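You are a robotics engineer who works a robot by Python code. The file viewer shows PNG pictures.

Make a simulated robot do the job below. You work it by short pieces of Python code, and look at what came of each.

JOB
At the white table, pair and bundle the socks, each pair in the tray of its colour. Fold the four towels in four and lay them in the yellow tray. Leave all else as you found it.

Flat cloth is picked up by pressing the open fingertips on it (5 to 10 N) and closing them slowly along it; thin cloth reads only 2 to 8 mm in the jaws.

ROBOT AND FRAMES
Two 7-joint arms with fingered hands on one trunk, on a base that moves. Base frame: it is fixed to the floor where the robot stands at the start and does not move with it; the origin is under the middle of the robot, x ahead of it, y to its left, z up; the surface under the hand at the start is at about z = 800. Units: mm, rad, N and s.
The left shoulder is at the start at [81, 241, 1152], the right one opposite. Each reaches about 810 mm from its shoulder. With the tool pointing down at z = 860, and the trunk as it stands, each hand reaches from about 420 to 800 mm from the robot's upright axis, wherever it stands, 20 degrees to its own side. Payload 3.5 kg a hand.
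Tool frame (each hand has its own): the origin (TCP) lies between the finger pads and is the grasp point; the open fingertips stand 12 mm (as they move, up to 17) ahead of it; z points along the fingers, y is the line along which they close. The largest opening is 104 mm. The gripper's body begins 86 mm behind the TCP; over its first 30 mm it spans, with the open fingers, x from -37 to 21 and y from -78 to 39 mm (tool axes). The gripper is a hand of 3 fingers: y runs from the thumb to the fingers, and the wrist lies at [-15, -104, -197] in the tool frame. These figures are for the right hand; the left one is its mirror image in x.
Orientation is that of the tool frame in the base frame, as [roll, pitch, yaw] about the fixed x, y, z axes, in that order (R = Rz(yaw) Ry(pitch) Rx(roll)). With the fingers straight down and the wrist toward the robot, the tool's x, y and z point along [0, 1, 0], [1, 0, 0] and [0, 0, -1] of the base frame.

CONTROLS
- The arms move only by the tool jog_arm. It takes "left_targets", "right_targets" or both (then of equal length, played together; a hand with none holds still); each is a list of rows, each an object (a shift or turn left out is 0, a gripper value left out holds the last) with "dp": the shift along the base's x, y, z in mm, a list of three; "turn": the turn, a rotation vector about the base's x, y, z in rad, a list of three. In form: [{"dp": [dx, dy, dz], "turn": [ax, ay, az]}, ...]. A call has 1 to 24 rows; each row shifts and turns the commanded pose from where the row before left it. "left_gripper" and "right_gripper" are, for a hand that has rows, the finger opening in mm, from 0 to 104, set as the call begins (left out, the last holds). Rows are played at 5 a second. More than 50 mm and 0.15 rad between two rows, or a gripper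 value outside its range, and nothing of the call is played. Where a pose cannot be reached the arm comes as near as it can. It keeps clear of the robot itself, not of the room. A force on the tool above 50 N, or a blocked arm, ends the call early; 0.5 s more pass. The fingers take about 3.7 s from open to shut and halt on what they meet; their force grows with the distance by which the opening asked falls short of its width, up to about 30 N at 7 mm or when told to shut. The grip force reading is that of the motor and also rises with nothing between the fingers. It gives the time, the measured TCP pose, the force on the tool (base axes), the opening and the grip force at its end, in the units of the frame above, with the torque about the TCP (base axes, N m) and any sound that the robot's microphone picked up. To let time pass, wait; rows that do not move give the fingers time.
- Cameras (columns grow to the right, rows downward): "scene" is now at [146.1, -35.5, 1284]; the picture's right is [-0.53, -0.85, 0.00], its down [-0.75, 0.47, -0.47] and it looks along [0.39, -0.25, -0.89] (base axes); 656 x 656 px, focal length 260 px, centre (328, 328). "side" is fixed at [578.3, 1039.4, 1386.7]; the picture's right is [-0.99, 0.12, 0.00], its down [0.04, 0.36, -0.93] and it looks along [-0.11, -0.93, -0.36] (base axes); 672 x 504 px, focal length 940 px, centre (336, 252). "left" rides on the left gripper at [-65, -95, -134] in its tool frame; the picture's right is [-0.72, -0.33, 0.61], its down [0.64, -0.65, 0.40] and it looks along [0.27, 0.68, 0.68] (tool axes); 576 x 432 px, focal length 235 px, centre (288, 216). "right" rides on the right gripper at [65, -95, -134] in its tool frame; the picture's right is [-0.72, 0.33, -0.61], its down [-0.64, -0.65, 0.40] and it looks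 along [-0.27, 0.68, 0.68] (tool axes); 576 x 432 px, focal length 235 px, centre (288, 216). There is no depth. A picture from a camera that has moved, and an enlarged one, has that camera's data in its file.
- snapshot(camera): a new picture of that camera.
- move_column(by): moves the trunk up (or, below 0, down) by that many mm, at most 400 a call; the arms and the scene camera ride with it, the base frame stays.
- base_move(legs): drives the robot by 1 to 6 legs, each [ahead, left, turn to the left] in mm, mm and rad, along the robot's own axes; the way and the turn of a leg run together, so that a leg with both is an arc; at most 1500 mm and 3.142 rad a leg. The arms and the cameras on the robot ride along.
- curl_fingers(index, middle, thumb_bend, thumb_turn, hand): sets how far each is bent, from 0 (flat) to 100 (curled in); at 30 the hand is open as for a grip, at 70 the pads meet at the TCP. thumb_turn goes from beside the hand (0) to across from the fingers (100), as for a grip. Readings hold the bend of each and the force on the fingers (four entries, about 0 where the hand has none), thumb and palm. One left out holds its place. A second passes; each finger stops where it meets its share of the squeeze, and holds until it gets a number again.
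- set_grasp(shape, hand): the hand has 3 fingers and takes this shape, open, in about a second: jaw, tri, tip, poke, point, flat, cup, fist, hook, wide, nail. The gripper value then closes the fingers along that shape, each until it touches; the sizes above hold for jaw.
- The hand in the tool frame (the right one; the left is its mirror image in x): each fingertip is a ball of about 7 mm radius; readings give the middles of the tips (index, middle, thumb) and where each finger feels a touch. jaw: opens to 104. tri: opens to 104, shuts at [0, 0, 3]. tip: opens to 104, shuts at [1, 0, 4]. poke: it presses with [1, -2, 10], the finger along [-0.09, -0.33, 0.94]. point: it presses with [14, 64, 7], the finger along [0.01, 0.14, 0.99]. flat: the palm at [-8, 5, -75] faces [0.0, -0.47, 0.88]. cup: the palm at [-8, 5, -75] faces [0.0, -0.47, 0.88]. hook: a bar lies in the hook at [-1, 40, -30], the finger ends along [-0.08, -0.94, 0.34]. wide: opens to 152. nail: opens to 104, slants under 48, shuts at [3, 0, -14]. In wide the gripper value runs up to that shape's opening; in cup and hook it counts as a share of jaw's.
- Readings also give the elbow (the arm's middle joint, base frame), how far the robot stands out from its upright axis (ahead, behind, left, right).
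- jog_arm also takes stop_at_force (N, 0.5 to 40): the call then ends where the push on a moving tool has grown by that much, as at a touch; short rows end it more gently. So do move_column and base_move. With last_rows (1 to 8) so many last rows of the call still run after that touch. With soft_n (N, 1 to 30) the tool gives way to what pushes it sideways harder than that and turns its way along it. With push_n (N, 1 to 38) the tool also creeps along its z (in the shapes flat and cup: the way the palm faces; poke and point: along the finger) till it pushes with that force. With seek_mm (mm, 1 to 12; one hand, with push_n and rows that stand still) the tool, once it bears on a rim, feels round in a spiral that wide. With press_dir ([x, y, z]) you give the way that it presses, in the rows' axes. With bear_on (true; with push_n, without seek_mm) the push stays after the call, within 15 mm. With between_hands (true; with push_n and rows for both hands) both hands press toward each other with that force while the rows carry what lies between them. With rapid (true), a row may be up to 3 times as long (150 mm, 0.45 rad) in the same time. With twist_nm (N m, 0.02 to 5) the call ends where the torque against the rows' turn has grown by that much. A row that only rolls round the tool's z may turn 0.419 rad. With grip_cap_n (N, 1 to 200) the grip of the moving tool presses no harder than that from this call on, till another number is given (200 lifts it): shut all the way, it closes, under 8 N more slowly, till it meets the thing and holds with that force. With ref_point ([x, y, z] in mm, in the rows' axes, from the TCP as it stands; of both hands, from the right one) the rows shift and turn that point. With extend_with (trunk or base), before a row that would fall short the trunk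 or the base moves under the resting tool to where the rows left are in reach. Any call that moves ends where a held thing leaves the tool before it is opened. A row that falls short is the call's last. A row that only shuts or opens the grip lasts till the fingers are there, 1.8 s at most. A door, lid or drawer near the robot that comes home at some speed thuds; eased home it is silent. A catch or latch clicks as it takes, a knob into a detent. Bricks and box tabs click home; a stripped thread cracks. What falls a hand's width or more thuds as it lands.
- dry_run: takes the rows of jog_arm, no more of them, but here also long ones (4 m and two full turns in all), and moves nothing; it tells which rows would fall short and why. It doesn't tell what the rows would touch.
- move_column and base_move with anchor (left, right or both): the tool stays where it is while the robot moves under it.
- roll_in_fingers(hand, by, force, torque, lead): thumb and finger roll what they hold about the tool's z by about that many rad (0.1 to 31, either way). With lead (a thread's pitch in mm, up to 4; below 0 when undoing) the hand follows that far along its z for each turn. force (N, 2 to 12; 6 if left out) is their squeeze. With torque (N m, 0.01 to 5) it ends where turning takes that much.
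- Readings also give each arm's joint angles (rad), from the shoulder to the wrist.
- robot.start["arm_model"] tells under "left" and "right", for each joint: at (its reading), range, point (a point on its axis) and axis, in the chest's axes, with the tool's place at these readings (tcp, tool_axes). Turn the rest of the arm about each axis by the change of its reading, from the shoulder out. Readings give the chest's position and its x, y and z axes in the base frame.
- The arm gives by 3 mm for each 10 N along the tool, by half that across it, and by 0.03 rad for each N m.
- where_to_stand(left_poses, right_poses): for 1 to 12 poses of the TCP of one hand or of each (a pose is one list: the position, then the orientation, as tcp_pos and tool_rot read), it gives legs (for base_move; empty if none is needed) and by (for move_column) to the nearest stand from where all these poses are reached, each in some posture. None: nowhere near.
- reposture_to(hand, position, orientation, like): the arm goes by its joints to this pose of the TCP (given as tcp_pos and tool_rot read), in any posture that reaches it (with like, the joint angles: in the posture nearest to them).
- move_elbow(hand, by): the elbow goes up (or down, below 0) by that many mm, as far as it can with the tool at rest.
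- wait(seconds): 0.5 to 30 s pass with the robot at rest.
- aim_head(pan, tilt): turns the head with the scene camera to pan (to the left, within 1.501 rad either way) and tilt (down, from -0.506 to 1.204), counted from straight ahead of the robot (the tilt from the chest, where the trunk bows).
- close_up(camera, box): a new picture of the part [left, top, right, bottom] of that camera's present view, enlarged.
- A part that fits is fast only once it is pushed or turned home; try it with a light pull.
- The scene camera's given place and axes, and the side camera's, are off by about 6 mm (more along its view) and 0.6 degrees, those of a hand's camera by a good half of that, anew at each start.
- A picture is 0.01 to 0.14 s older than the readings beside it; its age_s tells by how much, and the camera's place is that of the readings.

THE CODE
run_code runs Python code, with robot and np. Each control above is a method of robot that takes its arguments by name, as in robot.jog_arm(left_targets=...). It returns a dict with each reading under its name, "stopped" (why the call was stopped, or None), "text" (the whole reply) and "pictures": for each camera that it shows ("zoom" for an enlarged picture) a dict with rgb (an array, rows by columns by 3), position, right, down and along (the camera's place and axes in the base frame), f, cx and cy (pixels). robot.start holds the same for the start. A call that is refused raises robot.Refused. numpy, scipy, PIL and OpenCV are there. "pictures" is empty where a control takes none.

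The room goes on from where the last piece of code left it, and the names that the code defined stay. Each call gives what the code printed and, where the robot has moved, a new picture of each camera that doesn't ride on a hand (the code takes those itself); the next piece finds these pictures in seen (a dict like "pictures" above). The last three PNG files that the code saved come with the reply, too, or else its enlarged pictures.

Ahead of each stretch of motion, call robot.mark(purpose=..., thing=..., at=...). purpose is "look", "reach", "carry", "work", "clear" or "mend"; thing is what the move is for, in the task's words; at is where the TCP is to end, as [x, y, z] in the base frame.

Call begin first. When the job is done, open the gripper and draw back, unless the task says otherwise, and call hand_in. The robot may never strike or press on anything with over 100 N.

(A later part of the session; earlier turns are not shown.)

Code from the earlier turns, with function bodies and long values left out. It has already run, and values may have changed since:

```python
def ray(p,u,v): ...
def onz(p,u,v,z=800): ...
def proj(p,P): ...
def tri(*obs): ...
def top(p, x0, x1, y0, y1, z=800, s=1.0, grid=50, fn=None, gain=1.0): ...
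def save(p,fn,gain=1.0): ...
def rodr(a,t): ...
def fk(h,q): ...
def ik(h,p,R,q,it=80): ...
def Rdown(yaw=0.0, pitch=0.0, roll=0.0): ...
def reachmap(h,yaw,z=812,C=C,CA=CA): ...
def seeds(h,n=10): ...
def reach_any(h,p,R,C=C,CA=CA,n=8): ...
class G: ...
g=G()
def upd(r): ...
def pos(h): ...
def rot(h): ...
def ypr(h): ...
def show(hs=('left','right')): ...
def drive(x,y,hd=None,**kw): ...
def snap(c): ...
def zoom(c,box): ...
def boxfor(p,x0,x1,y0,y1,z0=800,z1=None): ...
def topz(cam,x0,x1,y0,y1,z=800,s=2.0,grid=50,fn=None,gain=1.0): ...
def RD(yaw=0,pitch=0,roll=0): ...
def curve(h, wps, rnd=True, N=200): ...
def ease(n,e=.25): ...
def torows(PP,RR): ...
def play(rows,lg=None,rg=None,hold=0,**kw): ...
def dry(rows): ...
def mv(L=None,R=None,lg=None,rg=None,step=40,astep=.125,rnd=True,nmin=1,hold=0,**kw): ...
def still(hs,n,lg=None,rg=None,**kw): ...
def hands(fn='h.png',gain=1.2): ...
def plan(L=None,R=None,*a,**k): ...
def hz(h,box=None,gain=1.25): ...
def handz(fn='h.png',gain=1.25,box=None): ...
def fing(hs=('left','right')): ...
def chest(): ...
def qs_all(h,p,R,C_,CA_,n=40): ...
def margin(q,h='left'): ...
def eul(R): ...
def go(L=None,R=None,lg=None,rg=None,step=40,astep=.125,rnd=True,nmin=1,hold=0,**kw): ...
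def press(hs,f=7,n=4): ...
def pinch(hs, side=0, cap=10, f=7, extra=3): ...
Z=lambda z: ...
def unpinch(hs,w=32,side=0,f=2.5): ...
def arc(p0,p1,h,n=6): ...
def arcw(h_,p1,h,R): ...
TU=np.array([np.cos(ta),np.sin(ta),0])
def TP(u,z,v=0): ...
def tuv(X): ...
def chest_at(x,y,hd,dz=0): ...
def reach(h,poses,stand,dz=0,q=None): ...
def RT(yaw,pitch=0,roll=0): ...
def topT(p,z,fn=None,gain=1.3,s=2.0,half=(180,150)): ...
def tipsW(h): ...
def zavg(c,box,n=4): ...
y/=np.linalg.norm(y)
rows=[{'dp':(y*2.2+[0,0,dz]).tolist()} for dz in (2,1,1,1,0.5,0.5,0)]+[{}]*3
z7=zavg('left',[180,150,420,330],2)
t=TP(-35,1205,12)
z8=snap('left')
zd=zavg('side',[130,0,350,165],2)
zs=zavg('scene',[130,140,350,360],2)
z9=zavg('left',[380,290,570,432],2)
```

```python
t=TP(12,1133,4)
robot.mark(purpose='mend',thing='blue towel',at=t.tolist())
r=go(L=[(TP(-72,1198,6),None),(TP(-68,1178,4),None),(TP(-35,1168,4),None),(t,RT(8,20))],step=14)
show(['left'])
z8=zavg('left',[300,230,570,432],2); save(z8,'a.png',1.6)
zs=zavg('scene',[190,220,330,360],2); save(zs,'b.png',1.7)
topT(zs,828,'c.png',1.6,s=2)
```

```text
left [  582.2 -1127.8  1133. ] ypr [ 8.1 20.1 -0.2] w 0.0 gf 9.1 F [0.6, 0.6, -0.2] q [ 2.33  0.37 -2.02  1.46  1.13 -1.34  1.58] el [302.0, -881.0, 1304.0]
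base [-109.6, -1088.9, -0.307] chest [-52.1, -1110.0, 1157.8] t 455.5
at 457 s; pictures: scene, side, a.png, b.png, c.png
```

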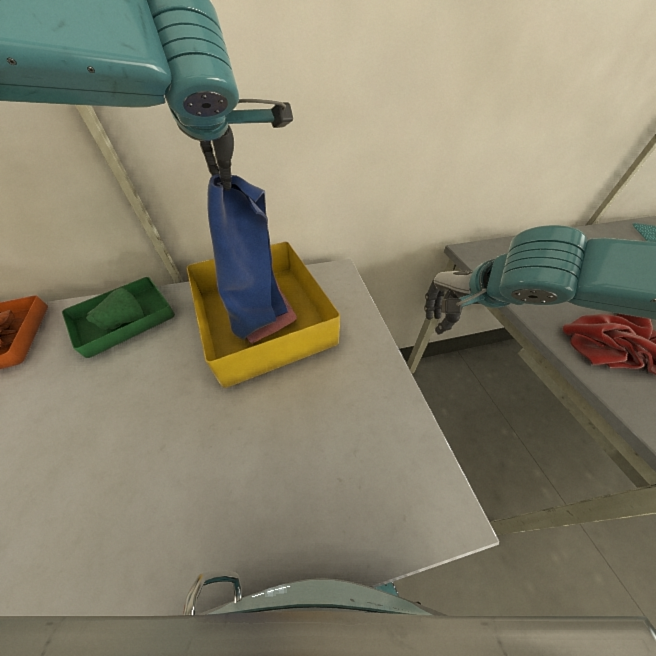

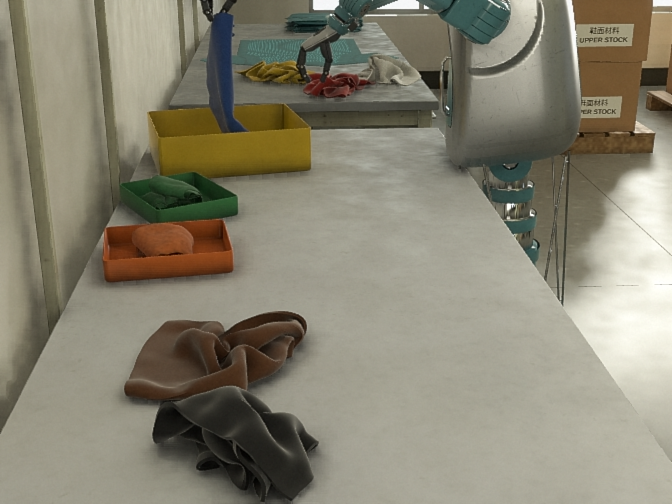

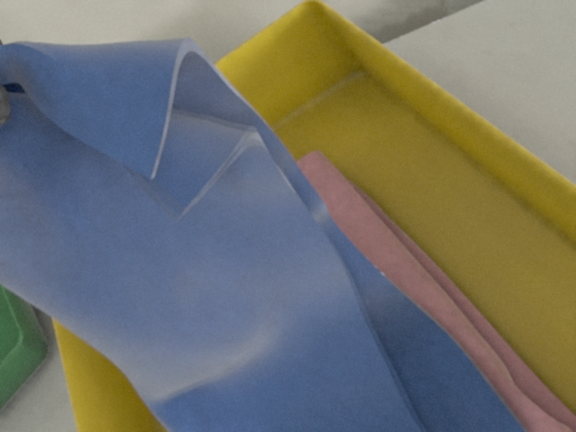

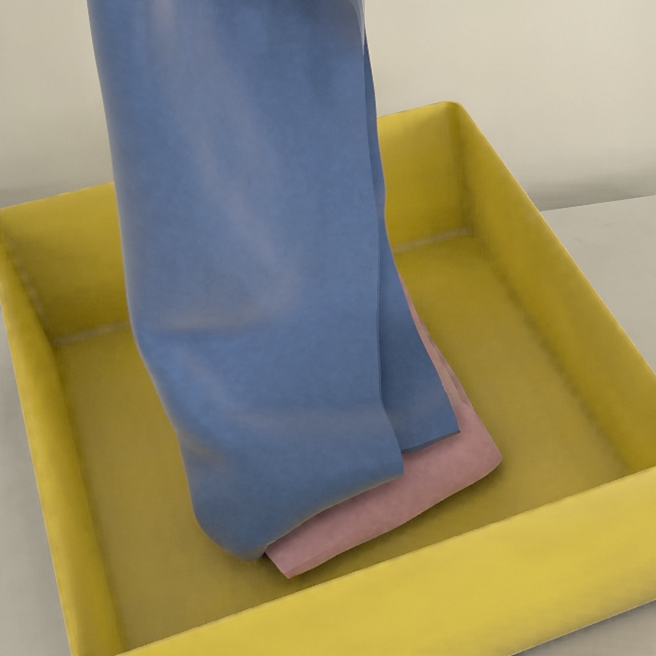

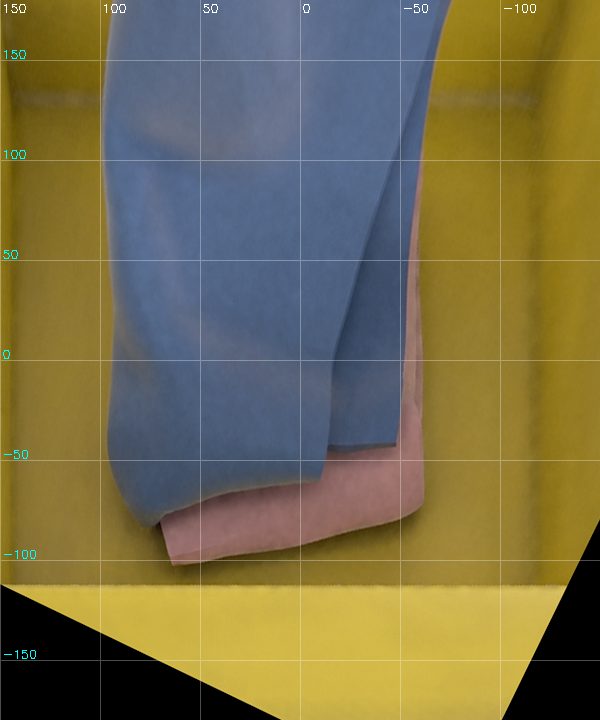

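```python
t=TP(118,1020,2)
robot.mark(purpose='mend',thing='blue towel',at=t.tolist())
r=go(L=[(TP(62,1100,2),None),(t,RT(8,25))],step=16)
show(['left'])
z8=zavg('left',[250,200,570,432],2); save(z8,'a.png',1.6)
zs=zavg('scene',[190,220,330,360],2); save(zs,'b.png',1.7)
topT(zs,832,'c.png',1.6,s=2)
```

```text
left [  687.  -1113.5  1019.9] ypr [ 8.  25.2  0.6] w 0.0 gf 9.1 F [0.7, 0.3, 0.0] q [ 2.    0.28 -2.13  1.08  0.87 -1.04  1.61] el [333.0, -916.0, 1219.0]
base [-109.6, -1088.9, -0.307] chest [-52.7, -1109.9, 1159.6] t 460.0
at 460 s; pictures: scene, side, a.png, b.png, c.png
```

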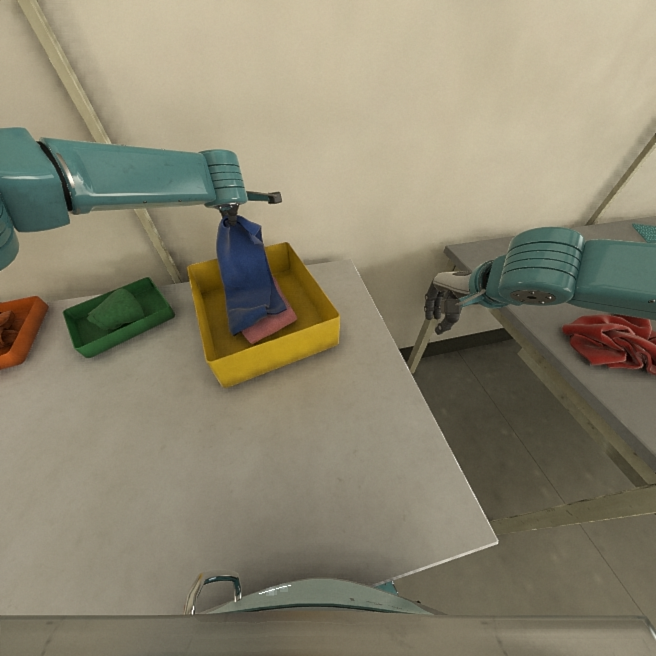

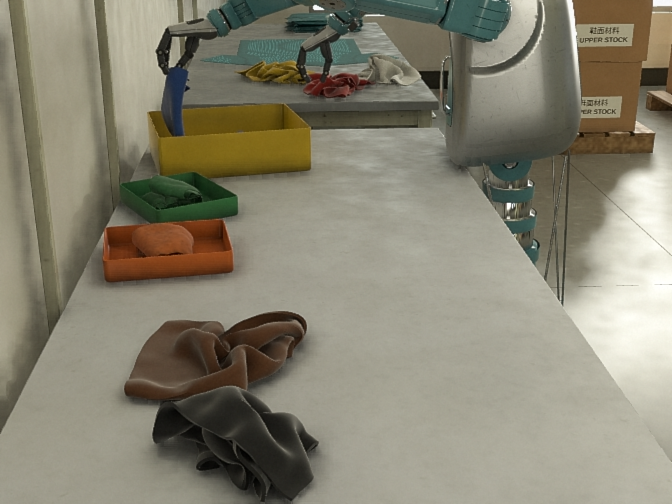

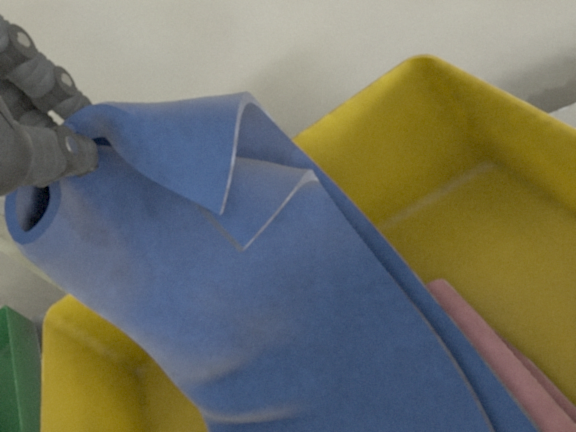

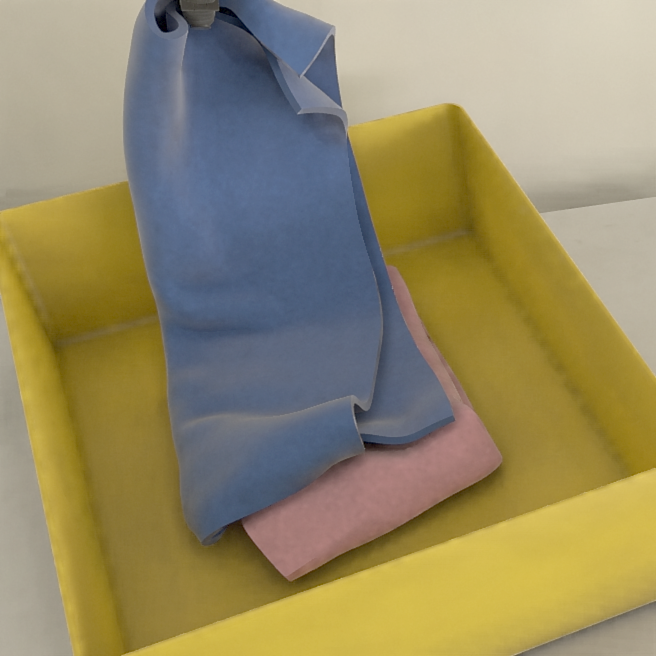

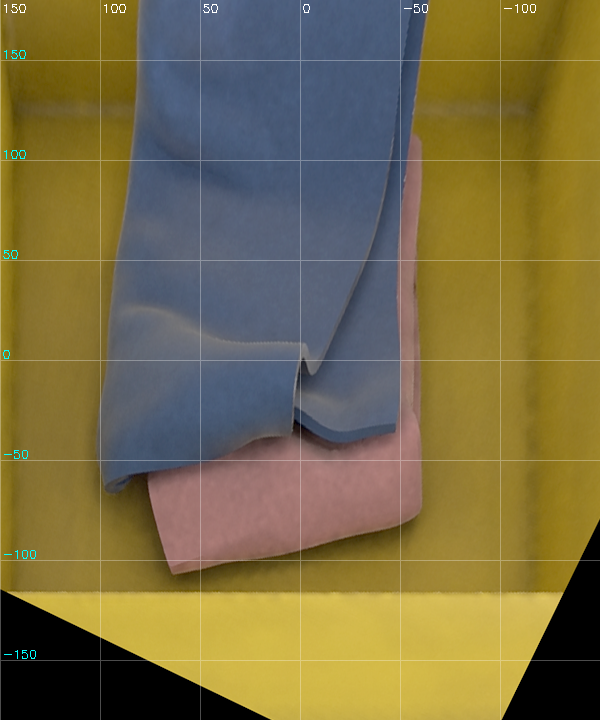

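```python
zs=zavg('scene',[225,285,295,345],4); save(zs,'b.png',1.9)
pr=snap('right'); save(pr,'a.png',1.4)
z8=zavg('left',[400,330,576,432],3); save(z8,'c.png',1.6)
```

```text
at 460 s; pictures: b.png, a.png, c.png
```

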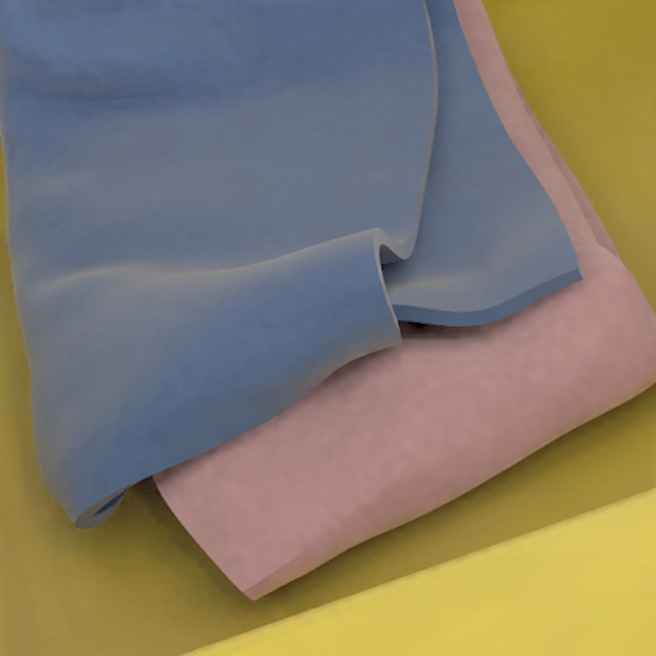

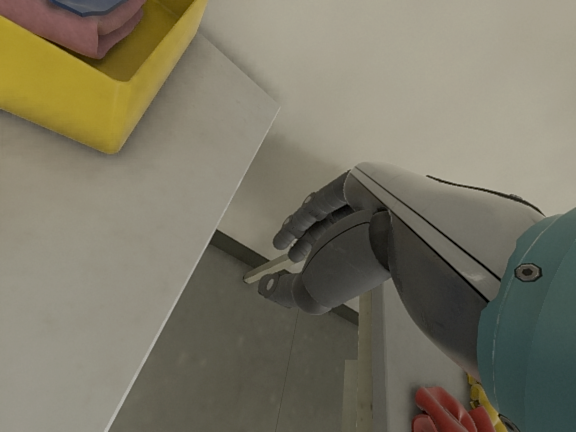

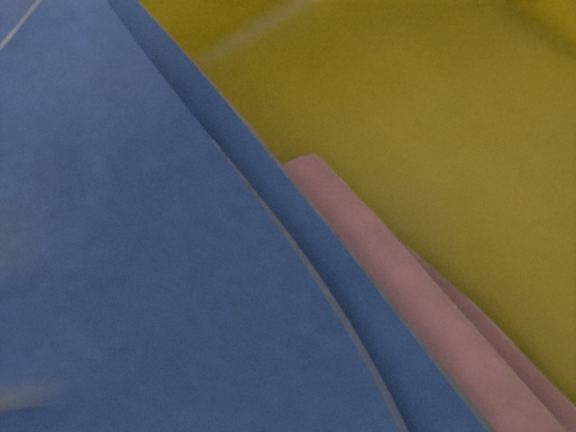

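```python
d=np.array([np.cos(np.radians(80)),np.sin(np.radians(80)),0])
T0=np.array([465,-520,0.])
def LP(s,z): return T0-d*s+[0,0,z]
W=[(TP(75,1110,5),None),(TP(15,1215,8),RT(10,22)),(np.array([520,-1020,1258.]),RD(25,22)),(np.array([480,-780,1245.]),RD(55,15)),(LP(-20,1185),RD(80,5)),(LP(-10,1150),None),(LP(60,1120),None),(LP(200,985),RD(80,10)),(LP(345,835),RD(80,20))]
rows=plan(L=W,step=36); print(len(rows['left']),dry(rows))
print(reach('left',[(w[0],w[1] if w[1] is not None else RD(80,5)) for w in W[1:]],(-109.6,-1088.9,-0.307)))
print(robot.start['arm_model']['left'])
```

```text
47 every row is in reach
left fingertips at the last pose, as now bent (base frame): [[413.0, -856.0, 832.0], [395.0, -851.0, 832.0], [403.0, -869.0, 828.0]]
['ok(q4 1.32 m 0.56)', 'ok(q4 1.59 m 0.30)', 'ok(q4 1.71 m 0.02)', 'ok(q4 1.10 m 0.10)', 'ok(q4 1.25 m 0.10)', 'ok(q4 1.57 m 0.02)', 'ok(q4 2.03 m 0.03)', 'ok(q4 1.88 m 0.02)']
{'at': [2.12773, 0.05969, -1.68581, 1.77517, -1.85127, 1.49976, -1.40132], 'range': [[-1.15192, 2.96706], [-0.40143, 2.56563], [-2.56563, 2.56563], [0.03491, 2.51327], [-2.86234, 2.86234], [-2.00713, 2.00713], [-3.00197, 3.00197]], 'point': [[20.0, 173.5, 0.0], [20.0, 240.5, 0.0], [96.7, 245.9, 47.7], [278.7, 230.0, 157.3], [297.6, 138.3, 156.4], [285.6, -47.8, 123.9], [325.7, -47.7, 86.2]], 'axis': [[0.0, -1.0, 0.0], [-0.5287, 0.0, 0.8488], [-0.8473, -0.0597, -0.5277], [0.5193, 0.1146, -0.8468], [0.0632, 0.9831, 0.1718], [0.6752, -0.1689, 0.7181], [-0.7286, -0.0007, 0.6849]], 'slides': [False, False, False, False, False, False, False], 'tcp': [422.0, -62.7, -52.8], 'tool_axes': [[-0.0003, 1.0, 0.0007], [0.9855, 0.0002, 0.1697], [0.1697, 0.0007, -0.9855]]}
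at 460 s; pictures: scene, side
```

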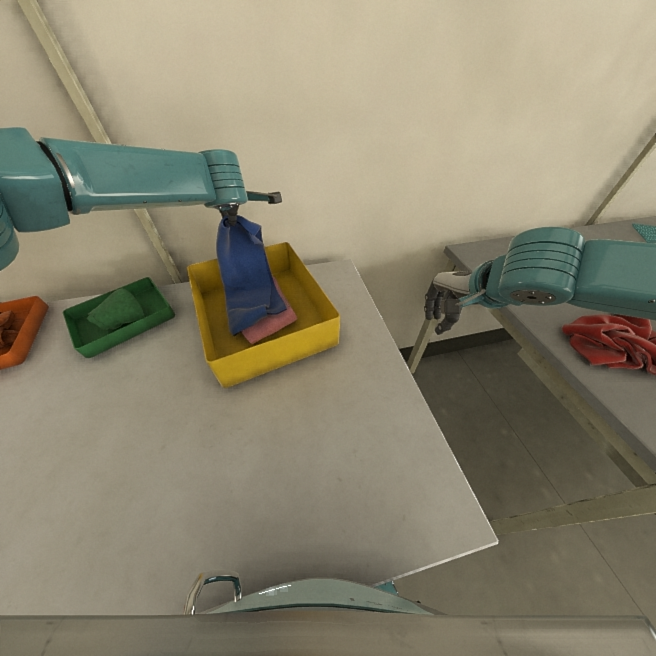

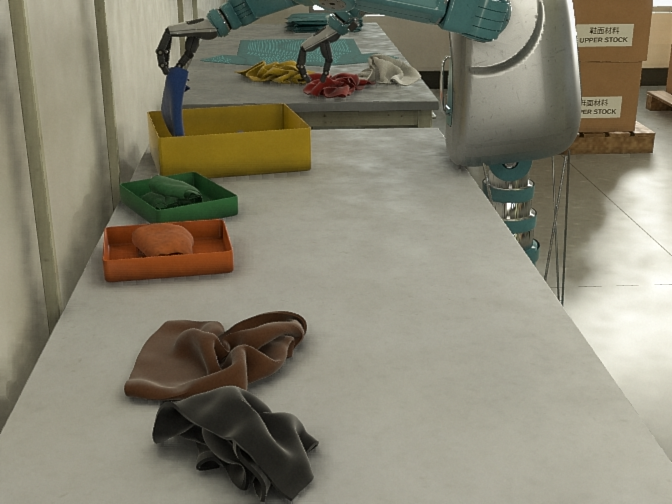

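```python
t=TP(20,1268,10)
robot.mark(purpose='mend',thing='blue towel',at=t.tolist())
r=go(L=[(TP(80,1110,5),None),(TP(25,1210,8),RT(12,22)),(t,RT(18,22))],R=[pos('right')+[0,0,70]],step=30)
robot.mark(purpose='mend',thing='blue towel',at=[478,-706,1268])
r=drive(-109.6,-1088.9,0.313); print(r['stopped'])
show();fing(['left'])
zd=zavg('side',[150,0,450,225],2); save(zd,'b.png',1.2)
z8=snap('left'); save(z8,'a.png',1.6)
pr=snap('right'); save(pr,'c.png',1.4)
```

```text
None
left [ 472.6 -702.8 1267.9] ypr [53.1 21.3 -3.7] w 0.0 gf 9.0 F [0.6, 1.2, -0.3] q [ 2.44  0.22 -1.92  1.06  1.26 -1.49  1.36] el [100.0, -725.0, 1340.0]
right [  451.1 -1131.9  1001. ] ypr [23.9  0.1 -0.1] w 20.9 gf 0.1 F [-0.5, 0.5, 0.7] q [ 1.94  1.   -1.65  2.1   1.14 -1.26  1.1 ] el [294.0, -1460.0, 1188.0]
base [-110.0, -1088.7, 0.325] chest [-52.4, -1071.7, 1157.3] t 465.1
left gap 16.7 [[-6.9, 4.3, 3.7], [12.6, 4.9, 4.5], [1.7, -12.1, 4.4]] bend [70.0, 70.0, 70.0, 100.0] ff [0.0, 0.0, 0.0, 0.0, 0.1, 0.0] gf 9.0 w 0.0
at 467 s; pictures: scene, side, b.png, a.png, c.png
```

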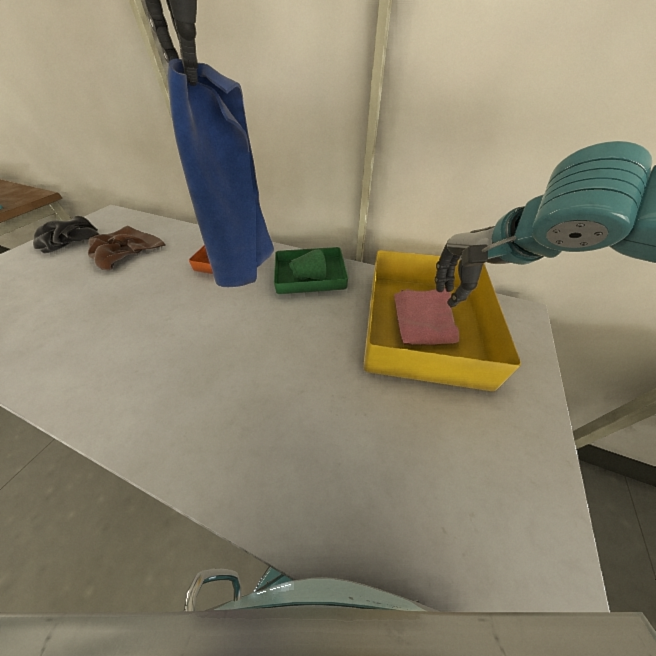

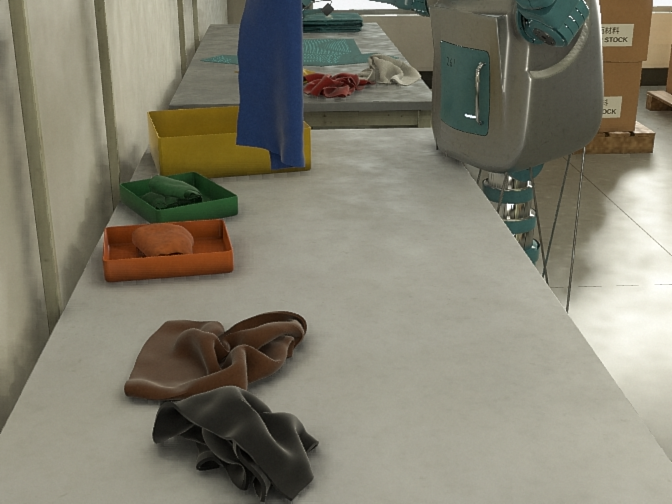

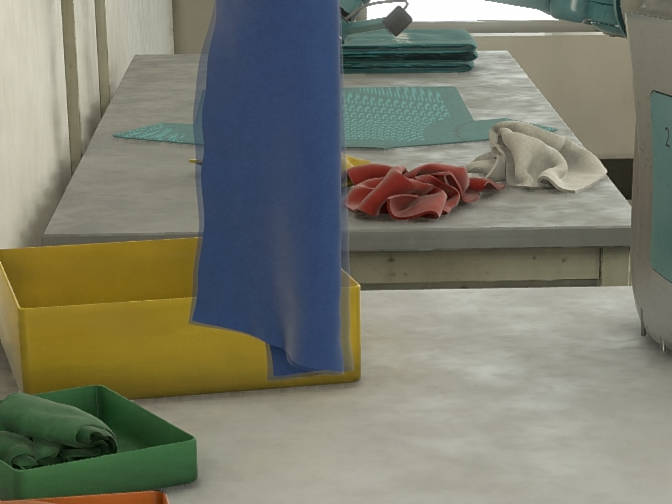

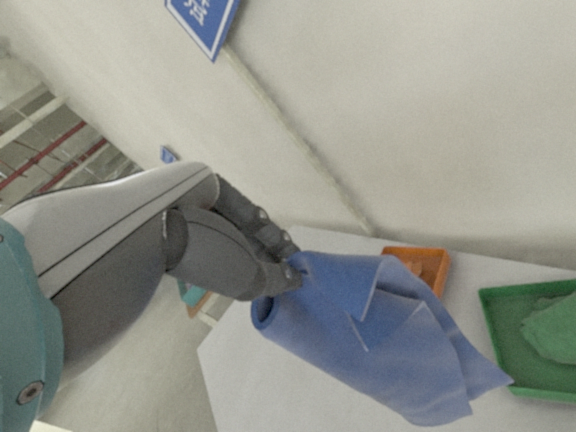

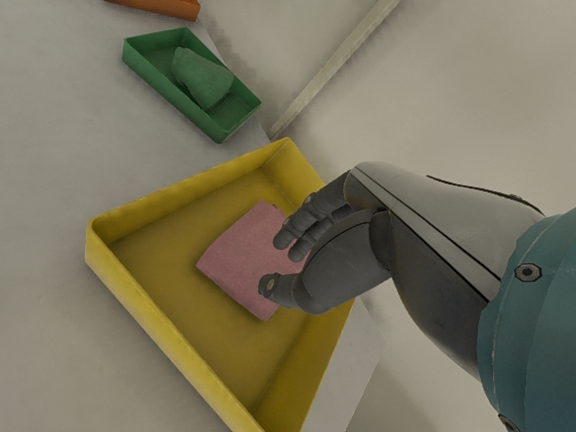

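```python
d=np.array([np.cos(np.radians(60)),np.sin(np.radians(60)),0])
T0=np.array([475,-565,0.])
W=[(LP(25,1215),RD(58,18)),(LP(-5,1165),None),(LP(20,1140),None),(LP(90,1112),None),(LP(230,990),RD(60,16)),(LP(335,870),None),(LP(368,828),RD(60,22))]
robot.mark(purpose='mend',thing='blue towel',at=W[-1][0].tolist())
r=go(L=W,step=26); print(r['stopped'])
show(['left'])
q=topz('scene',220,620,-960,-480,z=806,s=1.8,fn='a.png',gain=1.4)
z8=zavg('left',[170,100,490,340],2); save(z8,'b.png',1.6)
```

```text
None
left [ 291.  -885.1  828.3] ypr [60.1 21.8  0.1] w 0.0 gf 9.1 F [0.7, 0.9, 0.7] q [ 1.66 -0.06 -2.13  1.83  0.91 -2.01  2.72] el [185.0, -784.0, 1114.0]
base [-110.0, -1088.7, 0.325] chest [-52.4, -1072.3, 1157.8] t 475.1
at 475 s; pictures: scene, side, a.png, b.png
```

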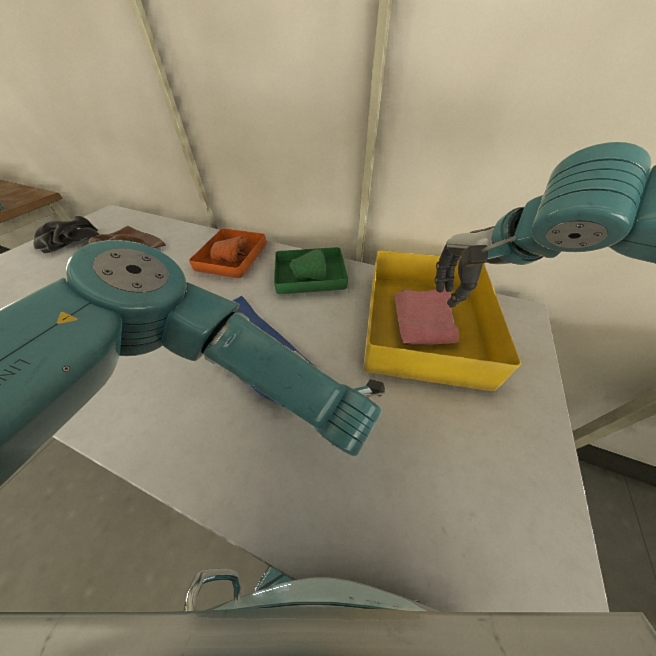

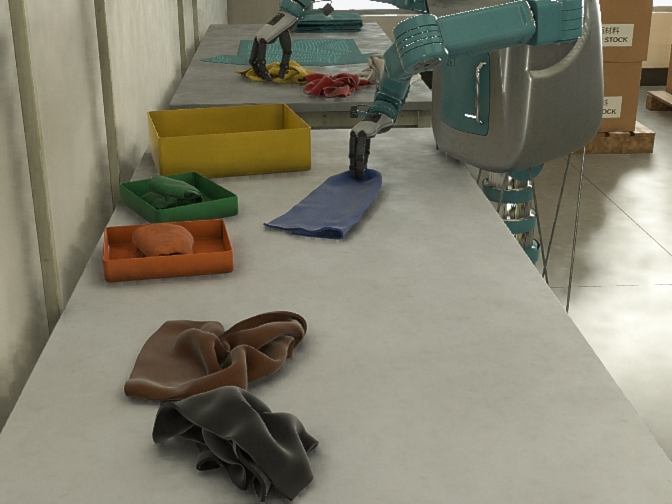

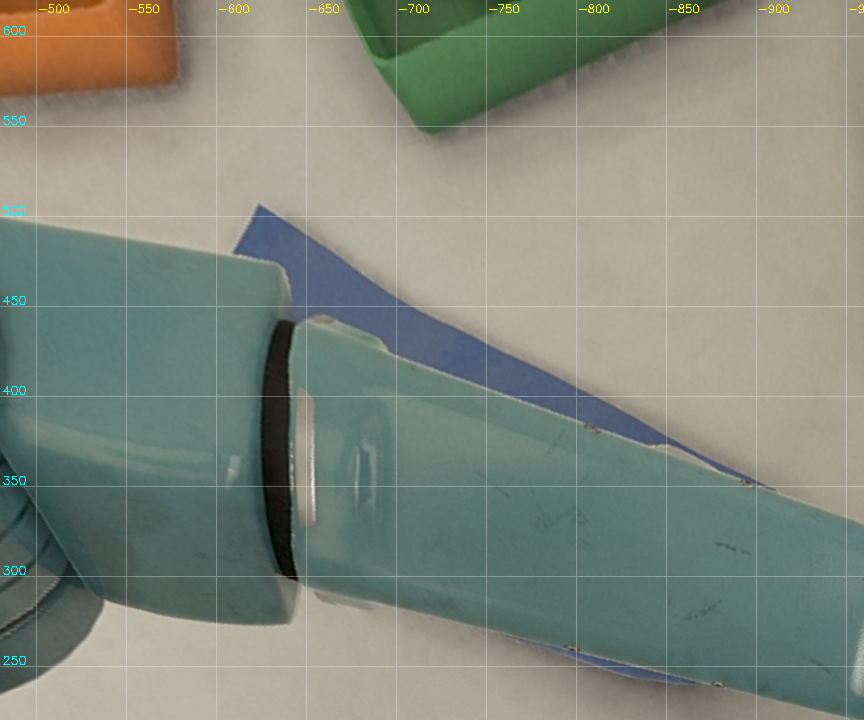

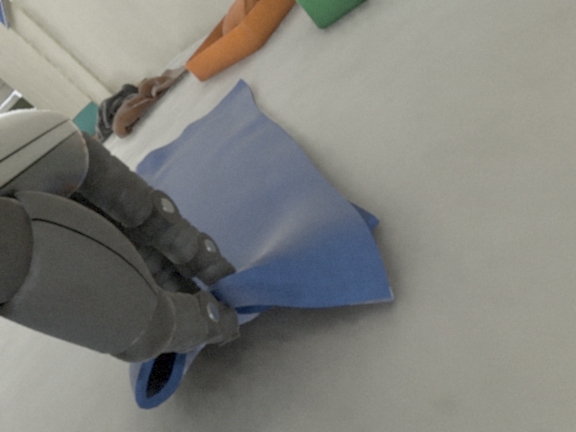

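```python
p0=pos('left')
robot.mark(purpose='mend',thing='blue towel',at=[300,-700,960])
r=play({'left':[{}]*3},lg=26)
W=[(p0-d*22+[0,0,0],RD(58,14)),(p0-d*38+[0,0,22],RD(56,8)),(p0-d*25+[0,0,70],RD(56,5)),(np.array([345,-745,925.]),RD(58,5))]
r=go(L=W,lg=52,step=22); print(r['stopped'])
show(['left'])
q=topz('scene',200,600,-980,-500,z=806,s=1.8,fn='a.png',gain=1.4)
z8=snap('left'); top(z8,200,600,-980,-500,z=806,s=1.8,fn='b.png',gain=1.3)
zd=zavg('side',[240,150,400,270],2); save(zd,'c.png',1.4)
```

```text
None
left [ 345.5 -744.6  924.8] ypr [57.8  5.5 -0.3] w 51.1 gf 0.1 F [0.2, 0.5, 0.2] q [ 1.96  0.52 -1.99  1.92  1.   -1.59  2.14] el [105.0, -632.0, 1205.0]
base [-110.0, -1088.7, 0.325] chest [-53.0, -1072.6, 1159.5] t 480.1
at 480 s; pictures: scene, side, a.png, b.png, c.png
```

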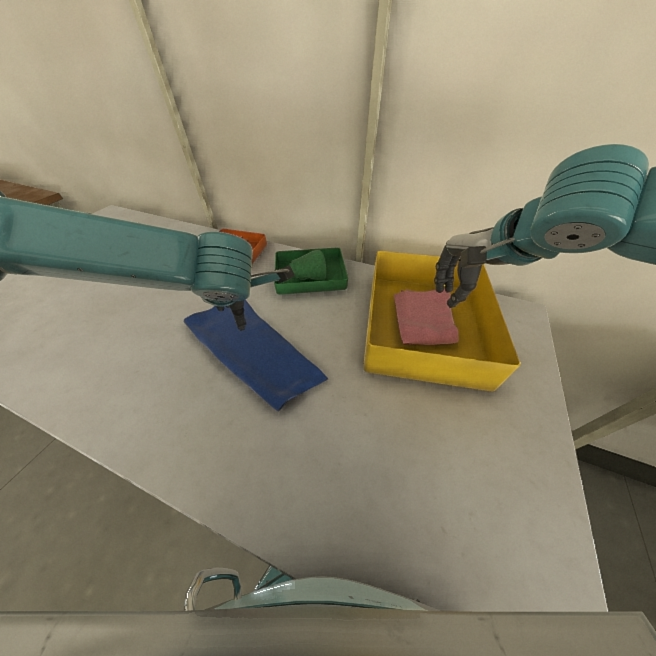

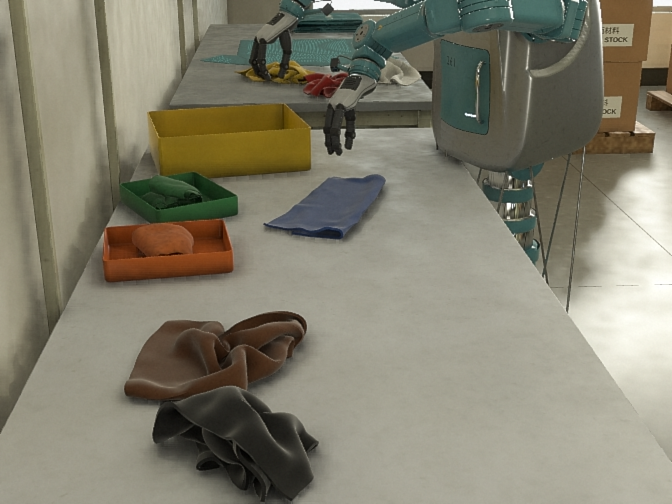

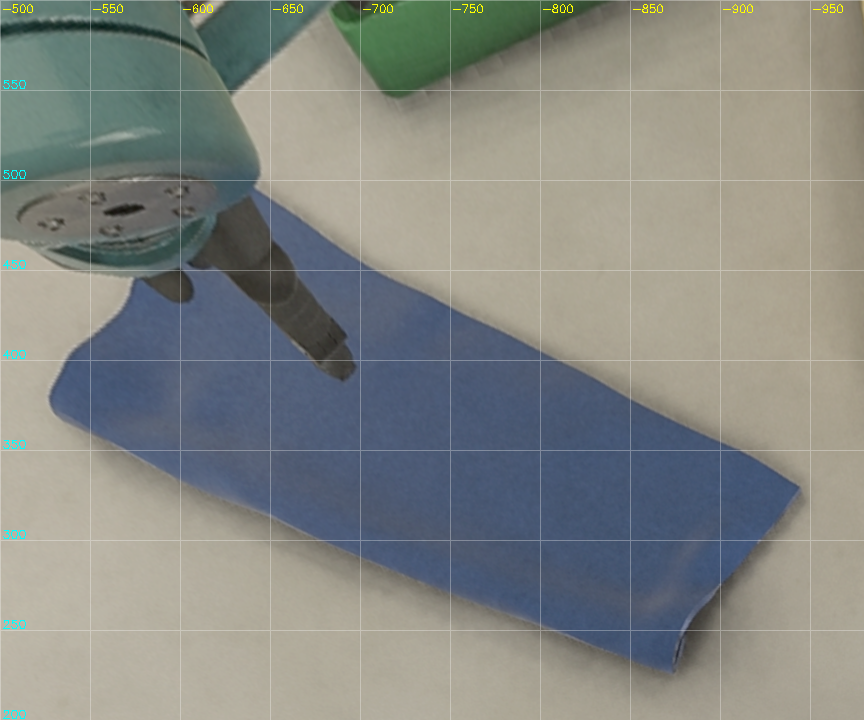

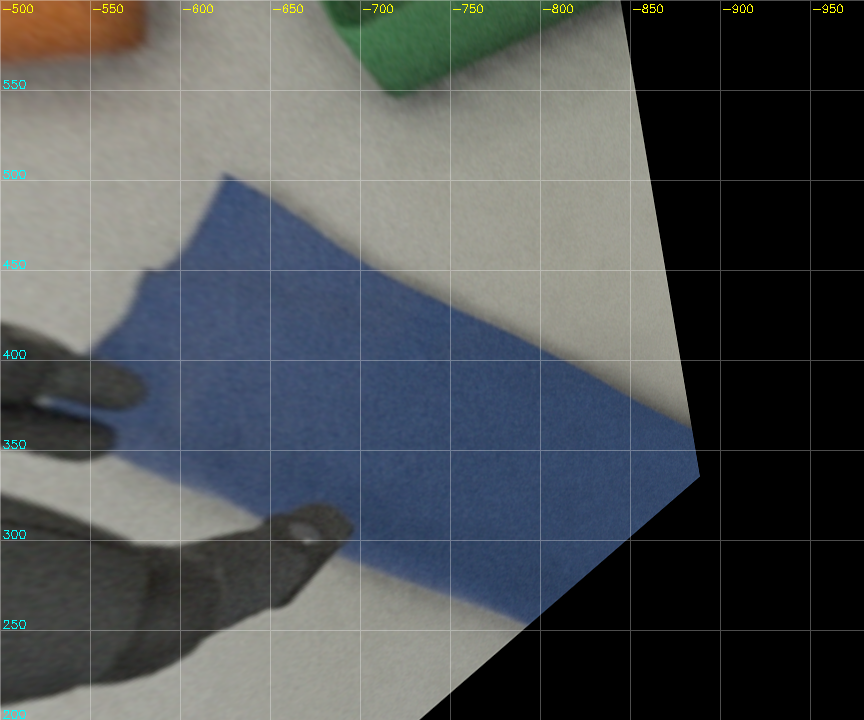

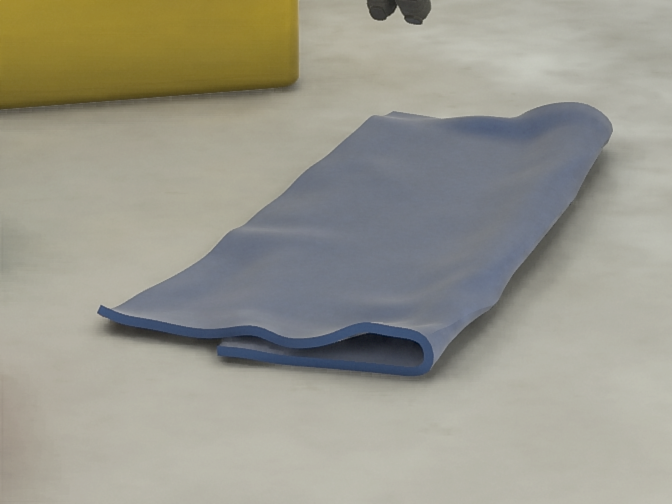

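```python
d=np.array([np.cos(np.radians(61)),np.sin(np.radians(61)),0]); n=np.array([d[1],-d[0],0])
G=np.array([503,-624,0.])-18*n-29*d
robot.mark(purpose='mend',thing='blue towel',at=(G+[0,0,813]).tolist())
r=go(L=[(G-d*25-n*15+[0,0,880],RD(61,3)),(G+[0,0,828],RD(61,0))],lg=32,step=25)
z8=zavg('left',[200,170,440,350],2); save(z8,'a.png',1.5)
top(z8,400,560,-700,-540,z=805,s=4,fn='b.png',gain=1.3,grid=20)
print(np.round(tipsW('left')))
```

```text
[[ 488. -623.  823.]
 [ 475. -615.  823.]
 [ 461. -662.  824.]]
at 483 s; pictures: scene, side, a.png, b.png
```

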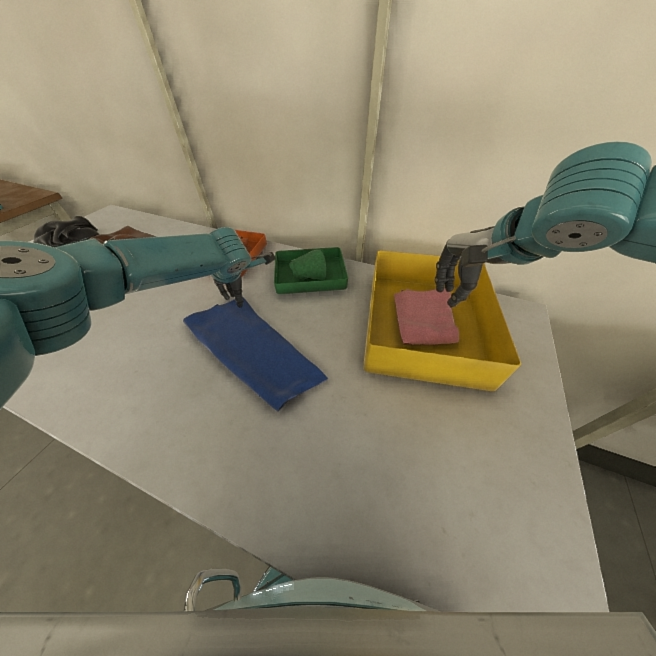

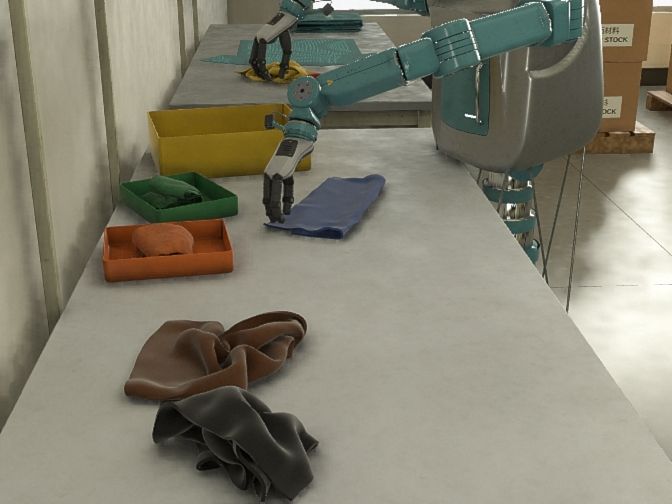

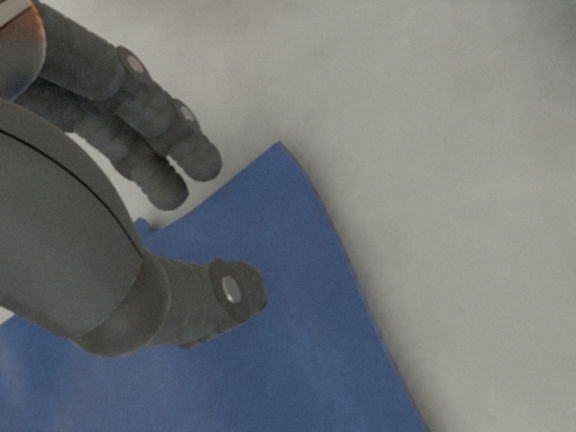

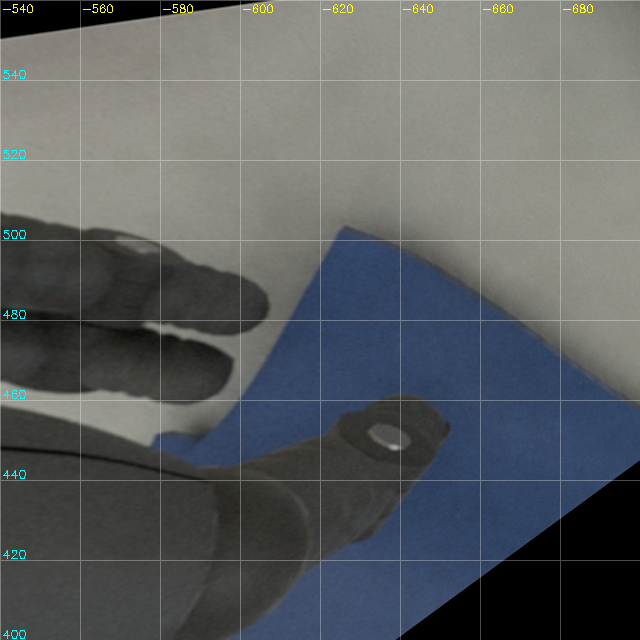

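```python
G2=G-3*d+2*n
r=go(L=[(G2+[0,0,815],None)],step=10)
press(['left'],6); pinch(['left'],side=-1,cap=9,f=6); fing(['left']); show(['left'])
g.P0=pos('left').copy()
P=g.P0.copy();P[2]=0
W=[(P-18*n+4*d+[0,0,850],None),(P-85*n+14*d+[0,0,903],None),(P-165*n+20*d+[0,0,908],None)]
robot.mark(purpose='mend',thing='blue towel',at=W[-1][0].tolist())
r=go(L=W,step=20); print(r['stopped']); fing(['left'])
zd=zavg('side',[240,130,420,265],2); save(zd,'c.png',1.4)
z8=snap('left'); save(z8,'a.png',1.4)
```

```text
left gap 14.5 [[-3.7, 2.8, 4.1], [11.2, 1.8, 5.4], [0.9, -12.2, 4.1]] bend [69.0, 71.0, 70.0, 100.0] ff [0.0, 0.1, 0.0, 0.0, 0.0, 0.0] gf 9.3 w 0.0
left [ 468.2 -656.6  814.4] ypr [61.3  0.2  0.2] w 0.0 gf 9.3 F [0.1, 1.0, 5.9] q [ 1.63  0.28 -1.95  0.94  1.03 -1.16  1.67] el [150.0, -689.0, 1112.0]
base [-110.0, -1088.7, 0.325] chest [-52.7, -1072.7, 1157.7] t 486.7
None
left gap 14.5 [[-3.7, 2.8, 4.1], [11.2, 1.8, 5.4], [0.9, -12.2, 4.1]] bend [69.0, 71.0, 70.0, 100.0] ff [0.0, 0.0, 0.0, 0.0, 0.0, 0.0] gf 8.7 w 0.0
at 490 s; pictures: scene, side, c.png, a.png
```

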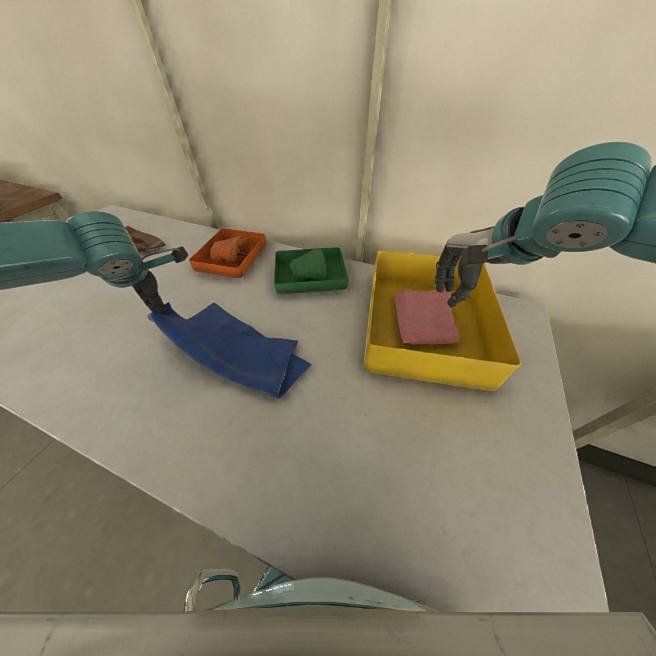

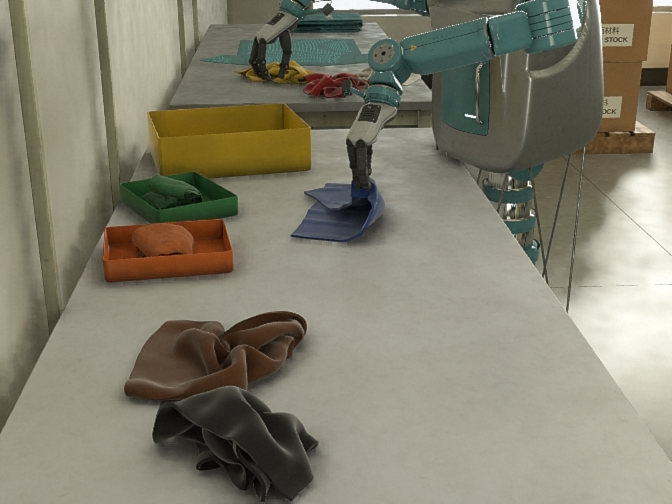

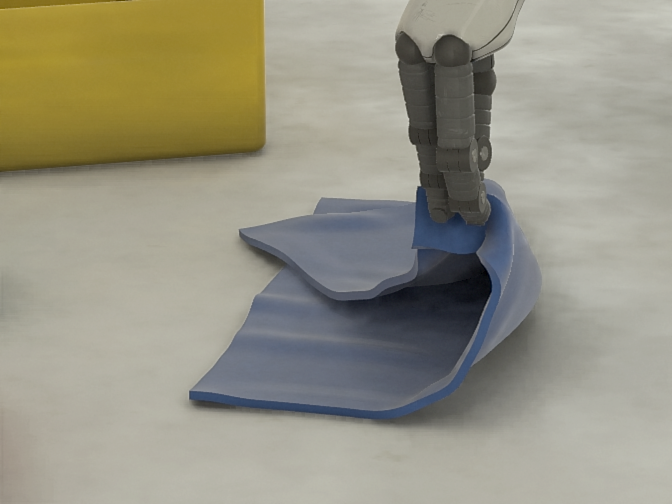

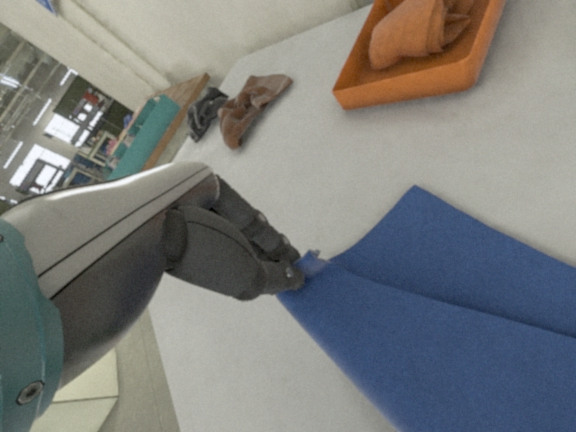

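```python
q=topz('scene',180,560,-960,-470,z=805,s=1.8,fn='a.png',gain=1.6)
print(onz(z8,415,185,804)); print(pos('left'))
```

```text
[ 457.5423733  -569.03411138  804.        ]
[ 332.6 -558.6  904.9]
at 490 s; pictures: a.png
```

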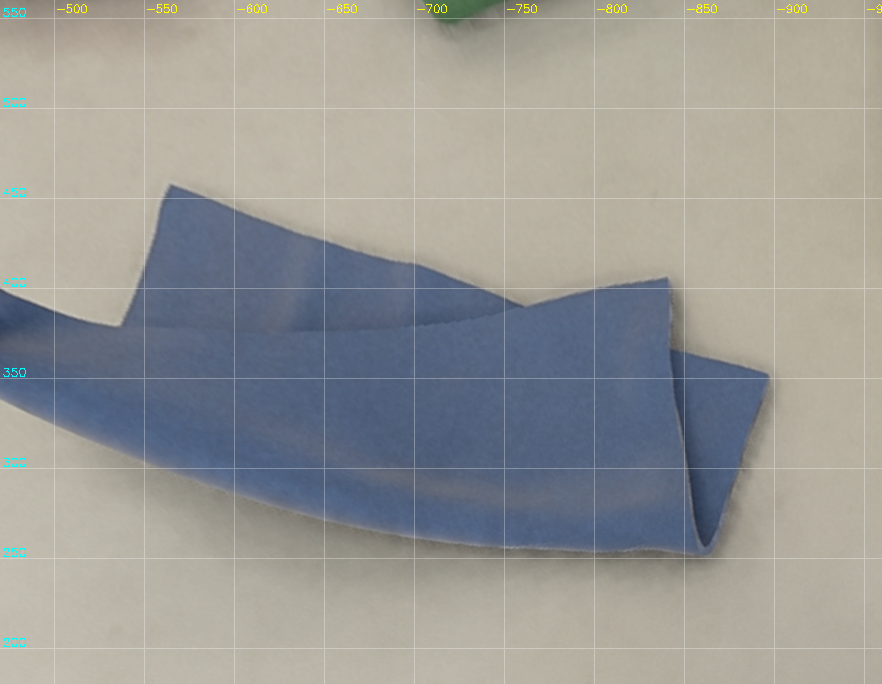

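```python
GR=np.array([383,-816,0.])
robot.mark(purpose='mend',thing='blue towel',at=(GR+[0,0,813]).tolist())
r=go(R=[(np.array([430,-980,975.]),RD(55,0)),(GR+[0,-15,890],RD(88,0)),(GR+[0,0,845],RD(90,0))],rg=32,step=34,astep=.14)
show(['right'])
z8=zavg('right',[136,150,416,360],2); save(z8,'a.png',1.5)
top(z8,300,460,-900,-740,z=806,s=4,fn='b.png',gain=1.3,grid=20)
print(np.round(tipsW('right')))
zd=zavg('side',[270,150,390,240],2); save(zd,'c.png',1.4)
```

```text
right [ 382.7 -816.2  844.4] ypr [90.  -0.2  0.2] w 30.8 gf 0.1 F [-0.1, 0.8, -0.1] q [ 1.52  0.04 -1.62  1.07  1.58 -0.79 -0.28] el [317.0, -1184.0, 1089.0]
base [-110.0, -1088.7, 0.325] chest [-52.5, -1072.4, 1158.2] t 493.1
[[ 377. -793.  841.]
 [ 393. -794.  841.]
 [ 382. -840.  841.]]
at 493 s; pictures: scene, side, a.png, b.png, c.png
```

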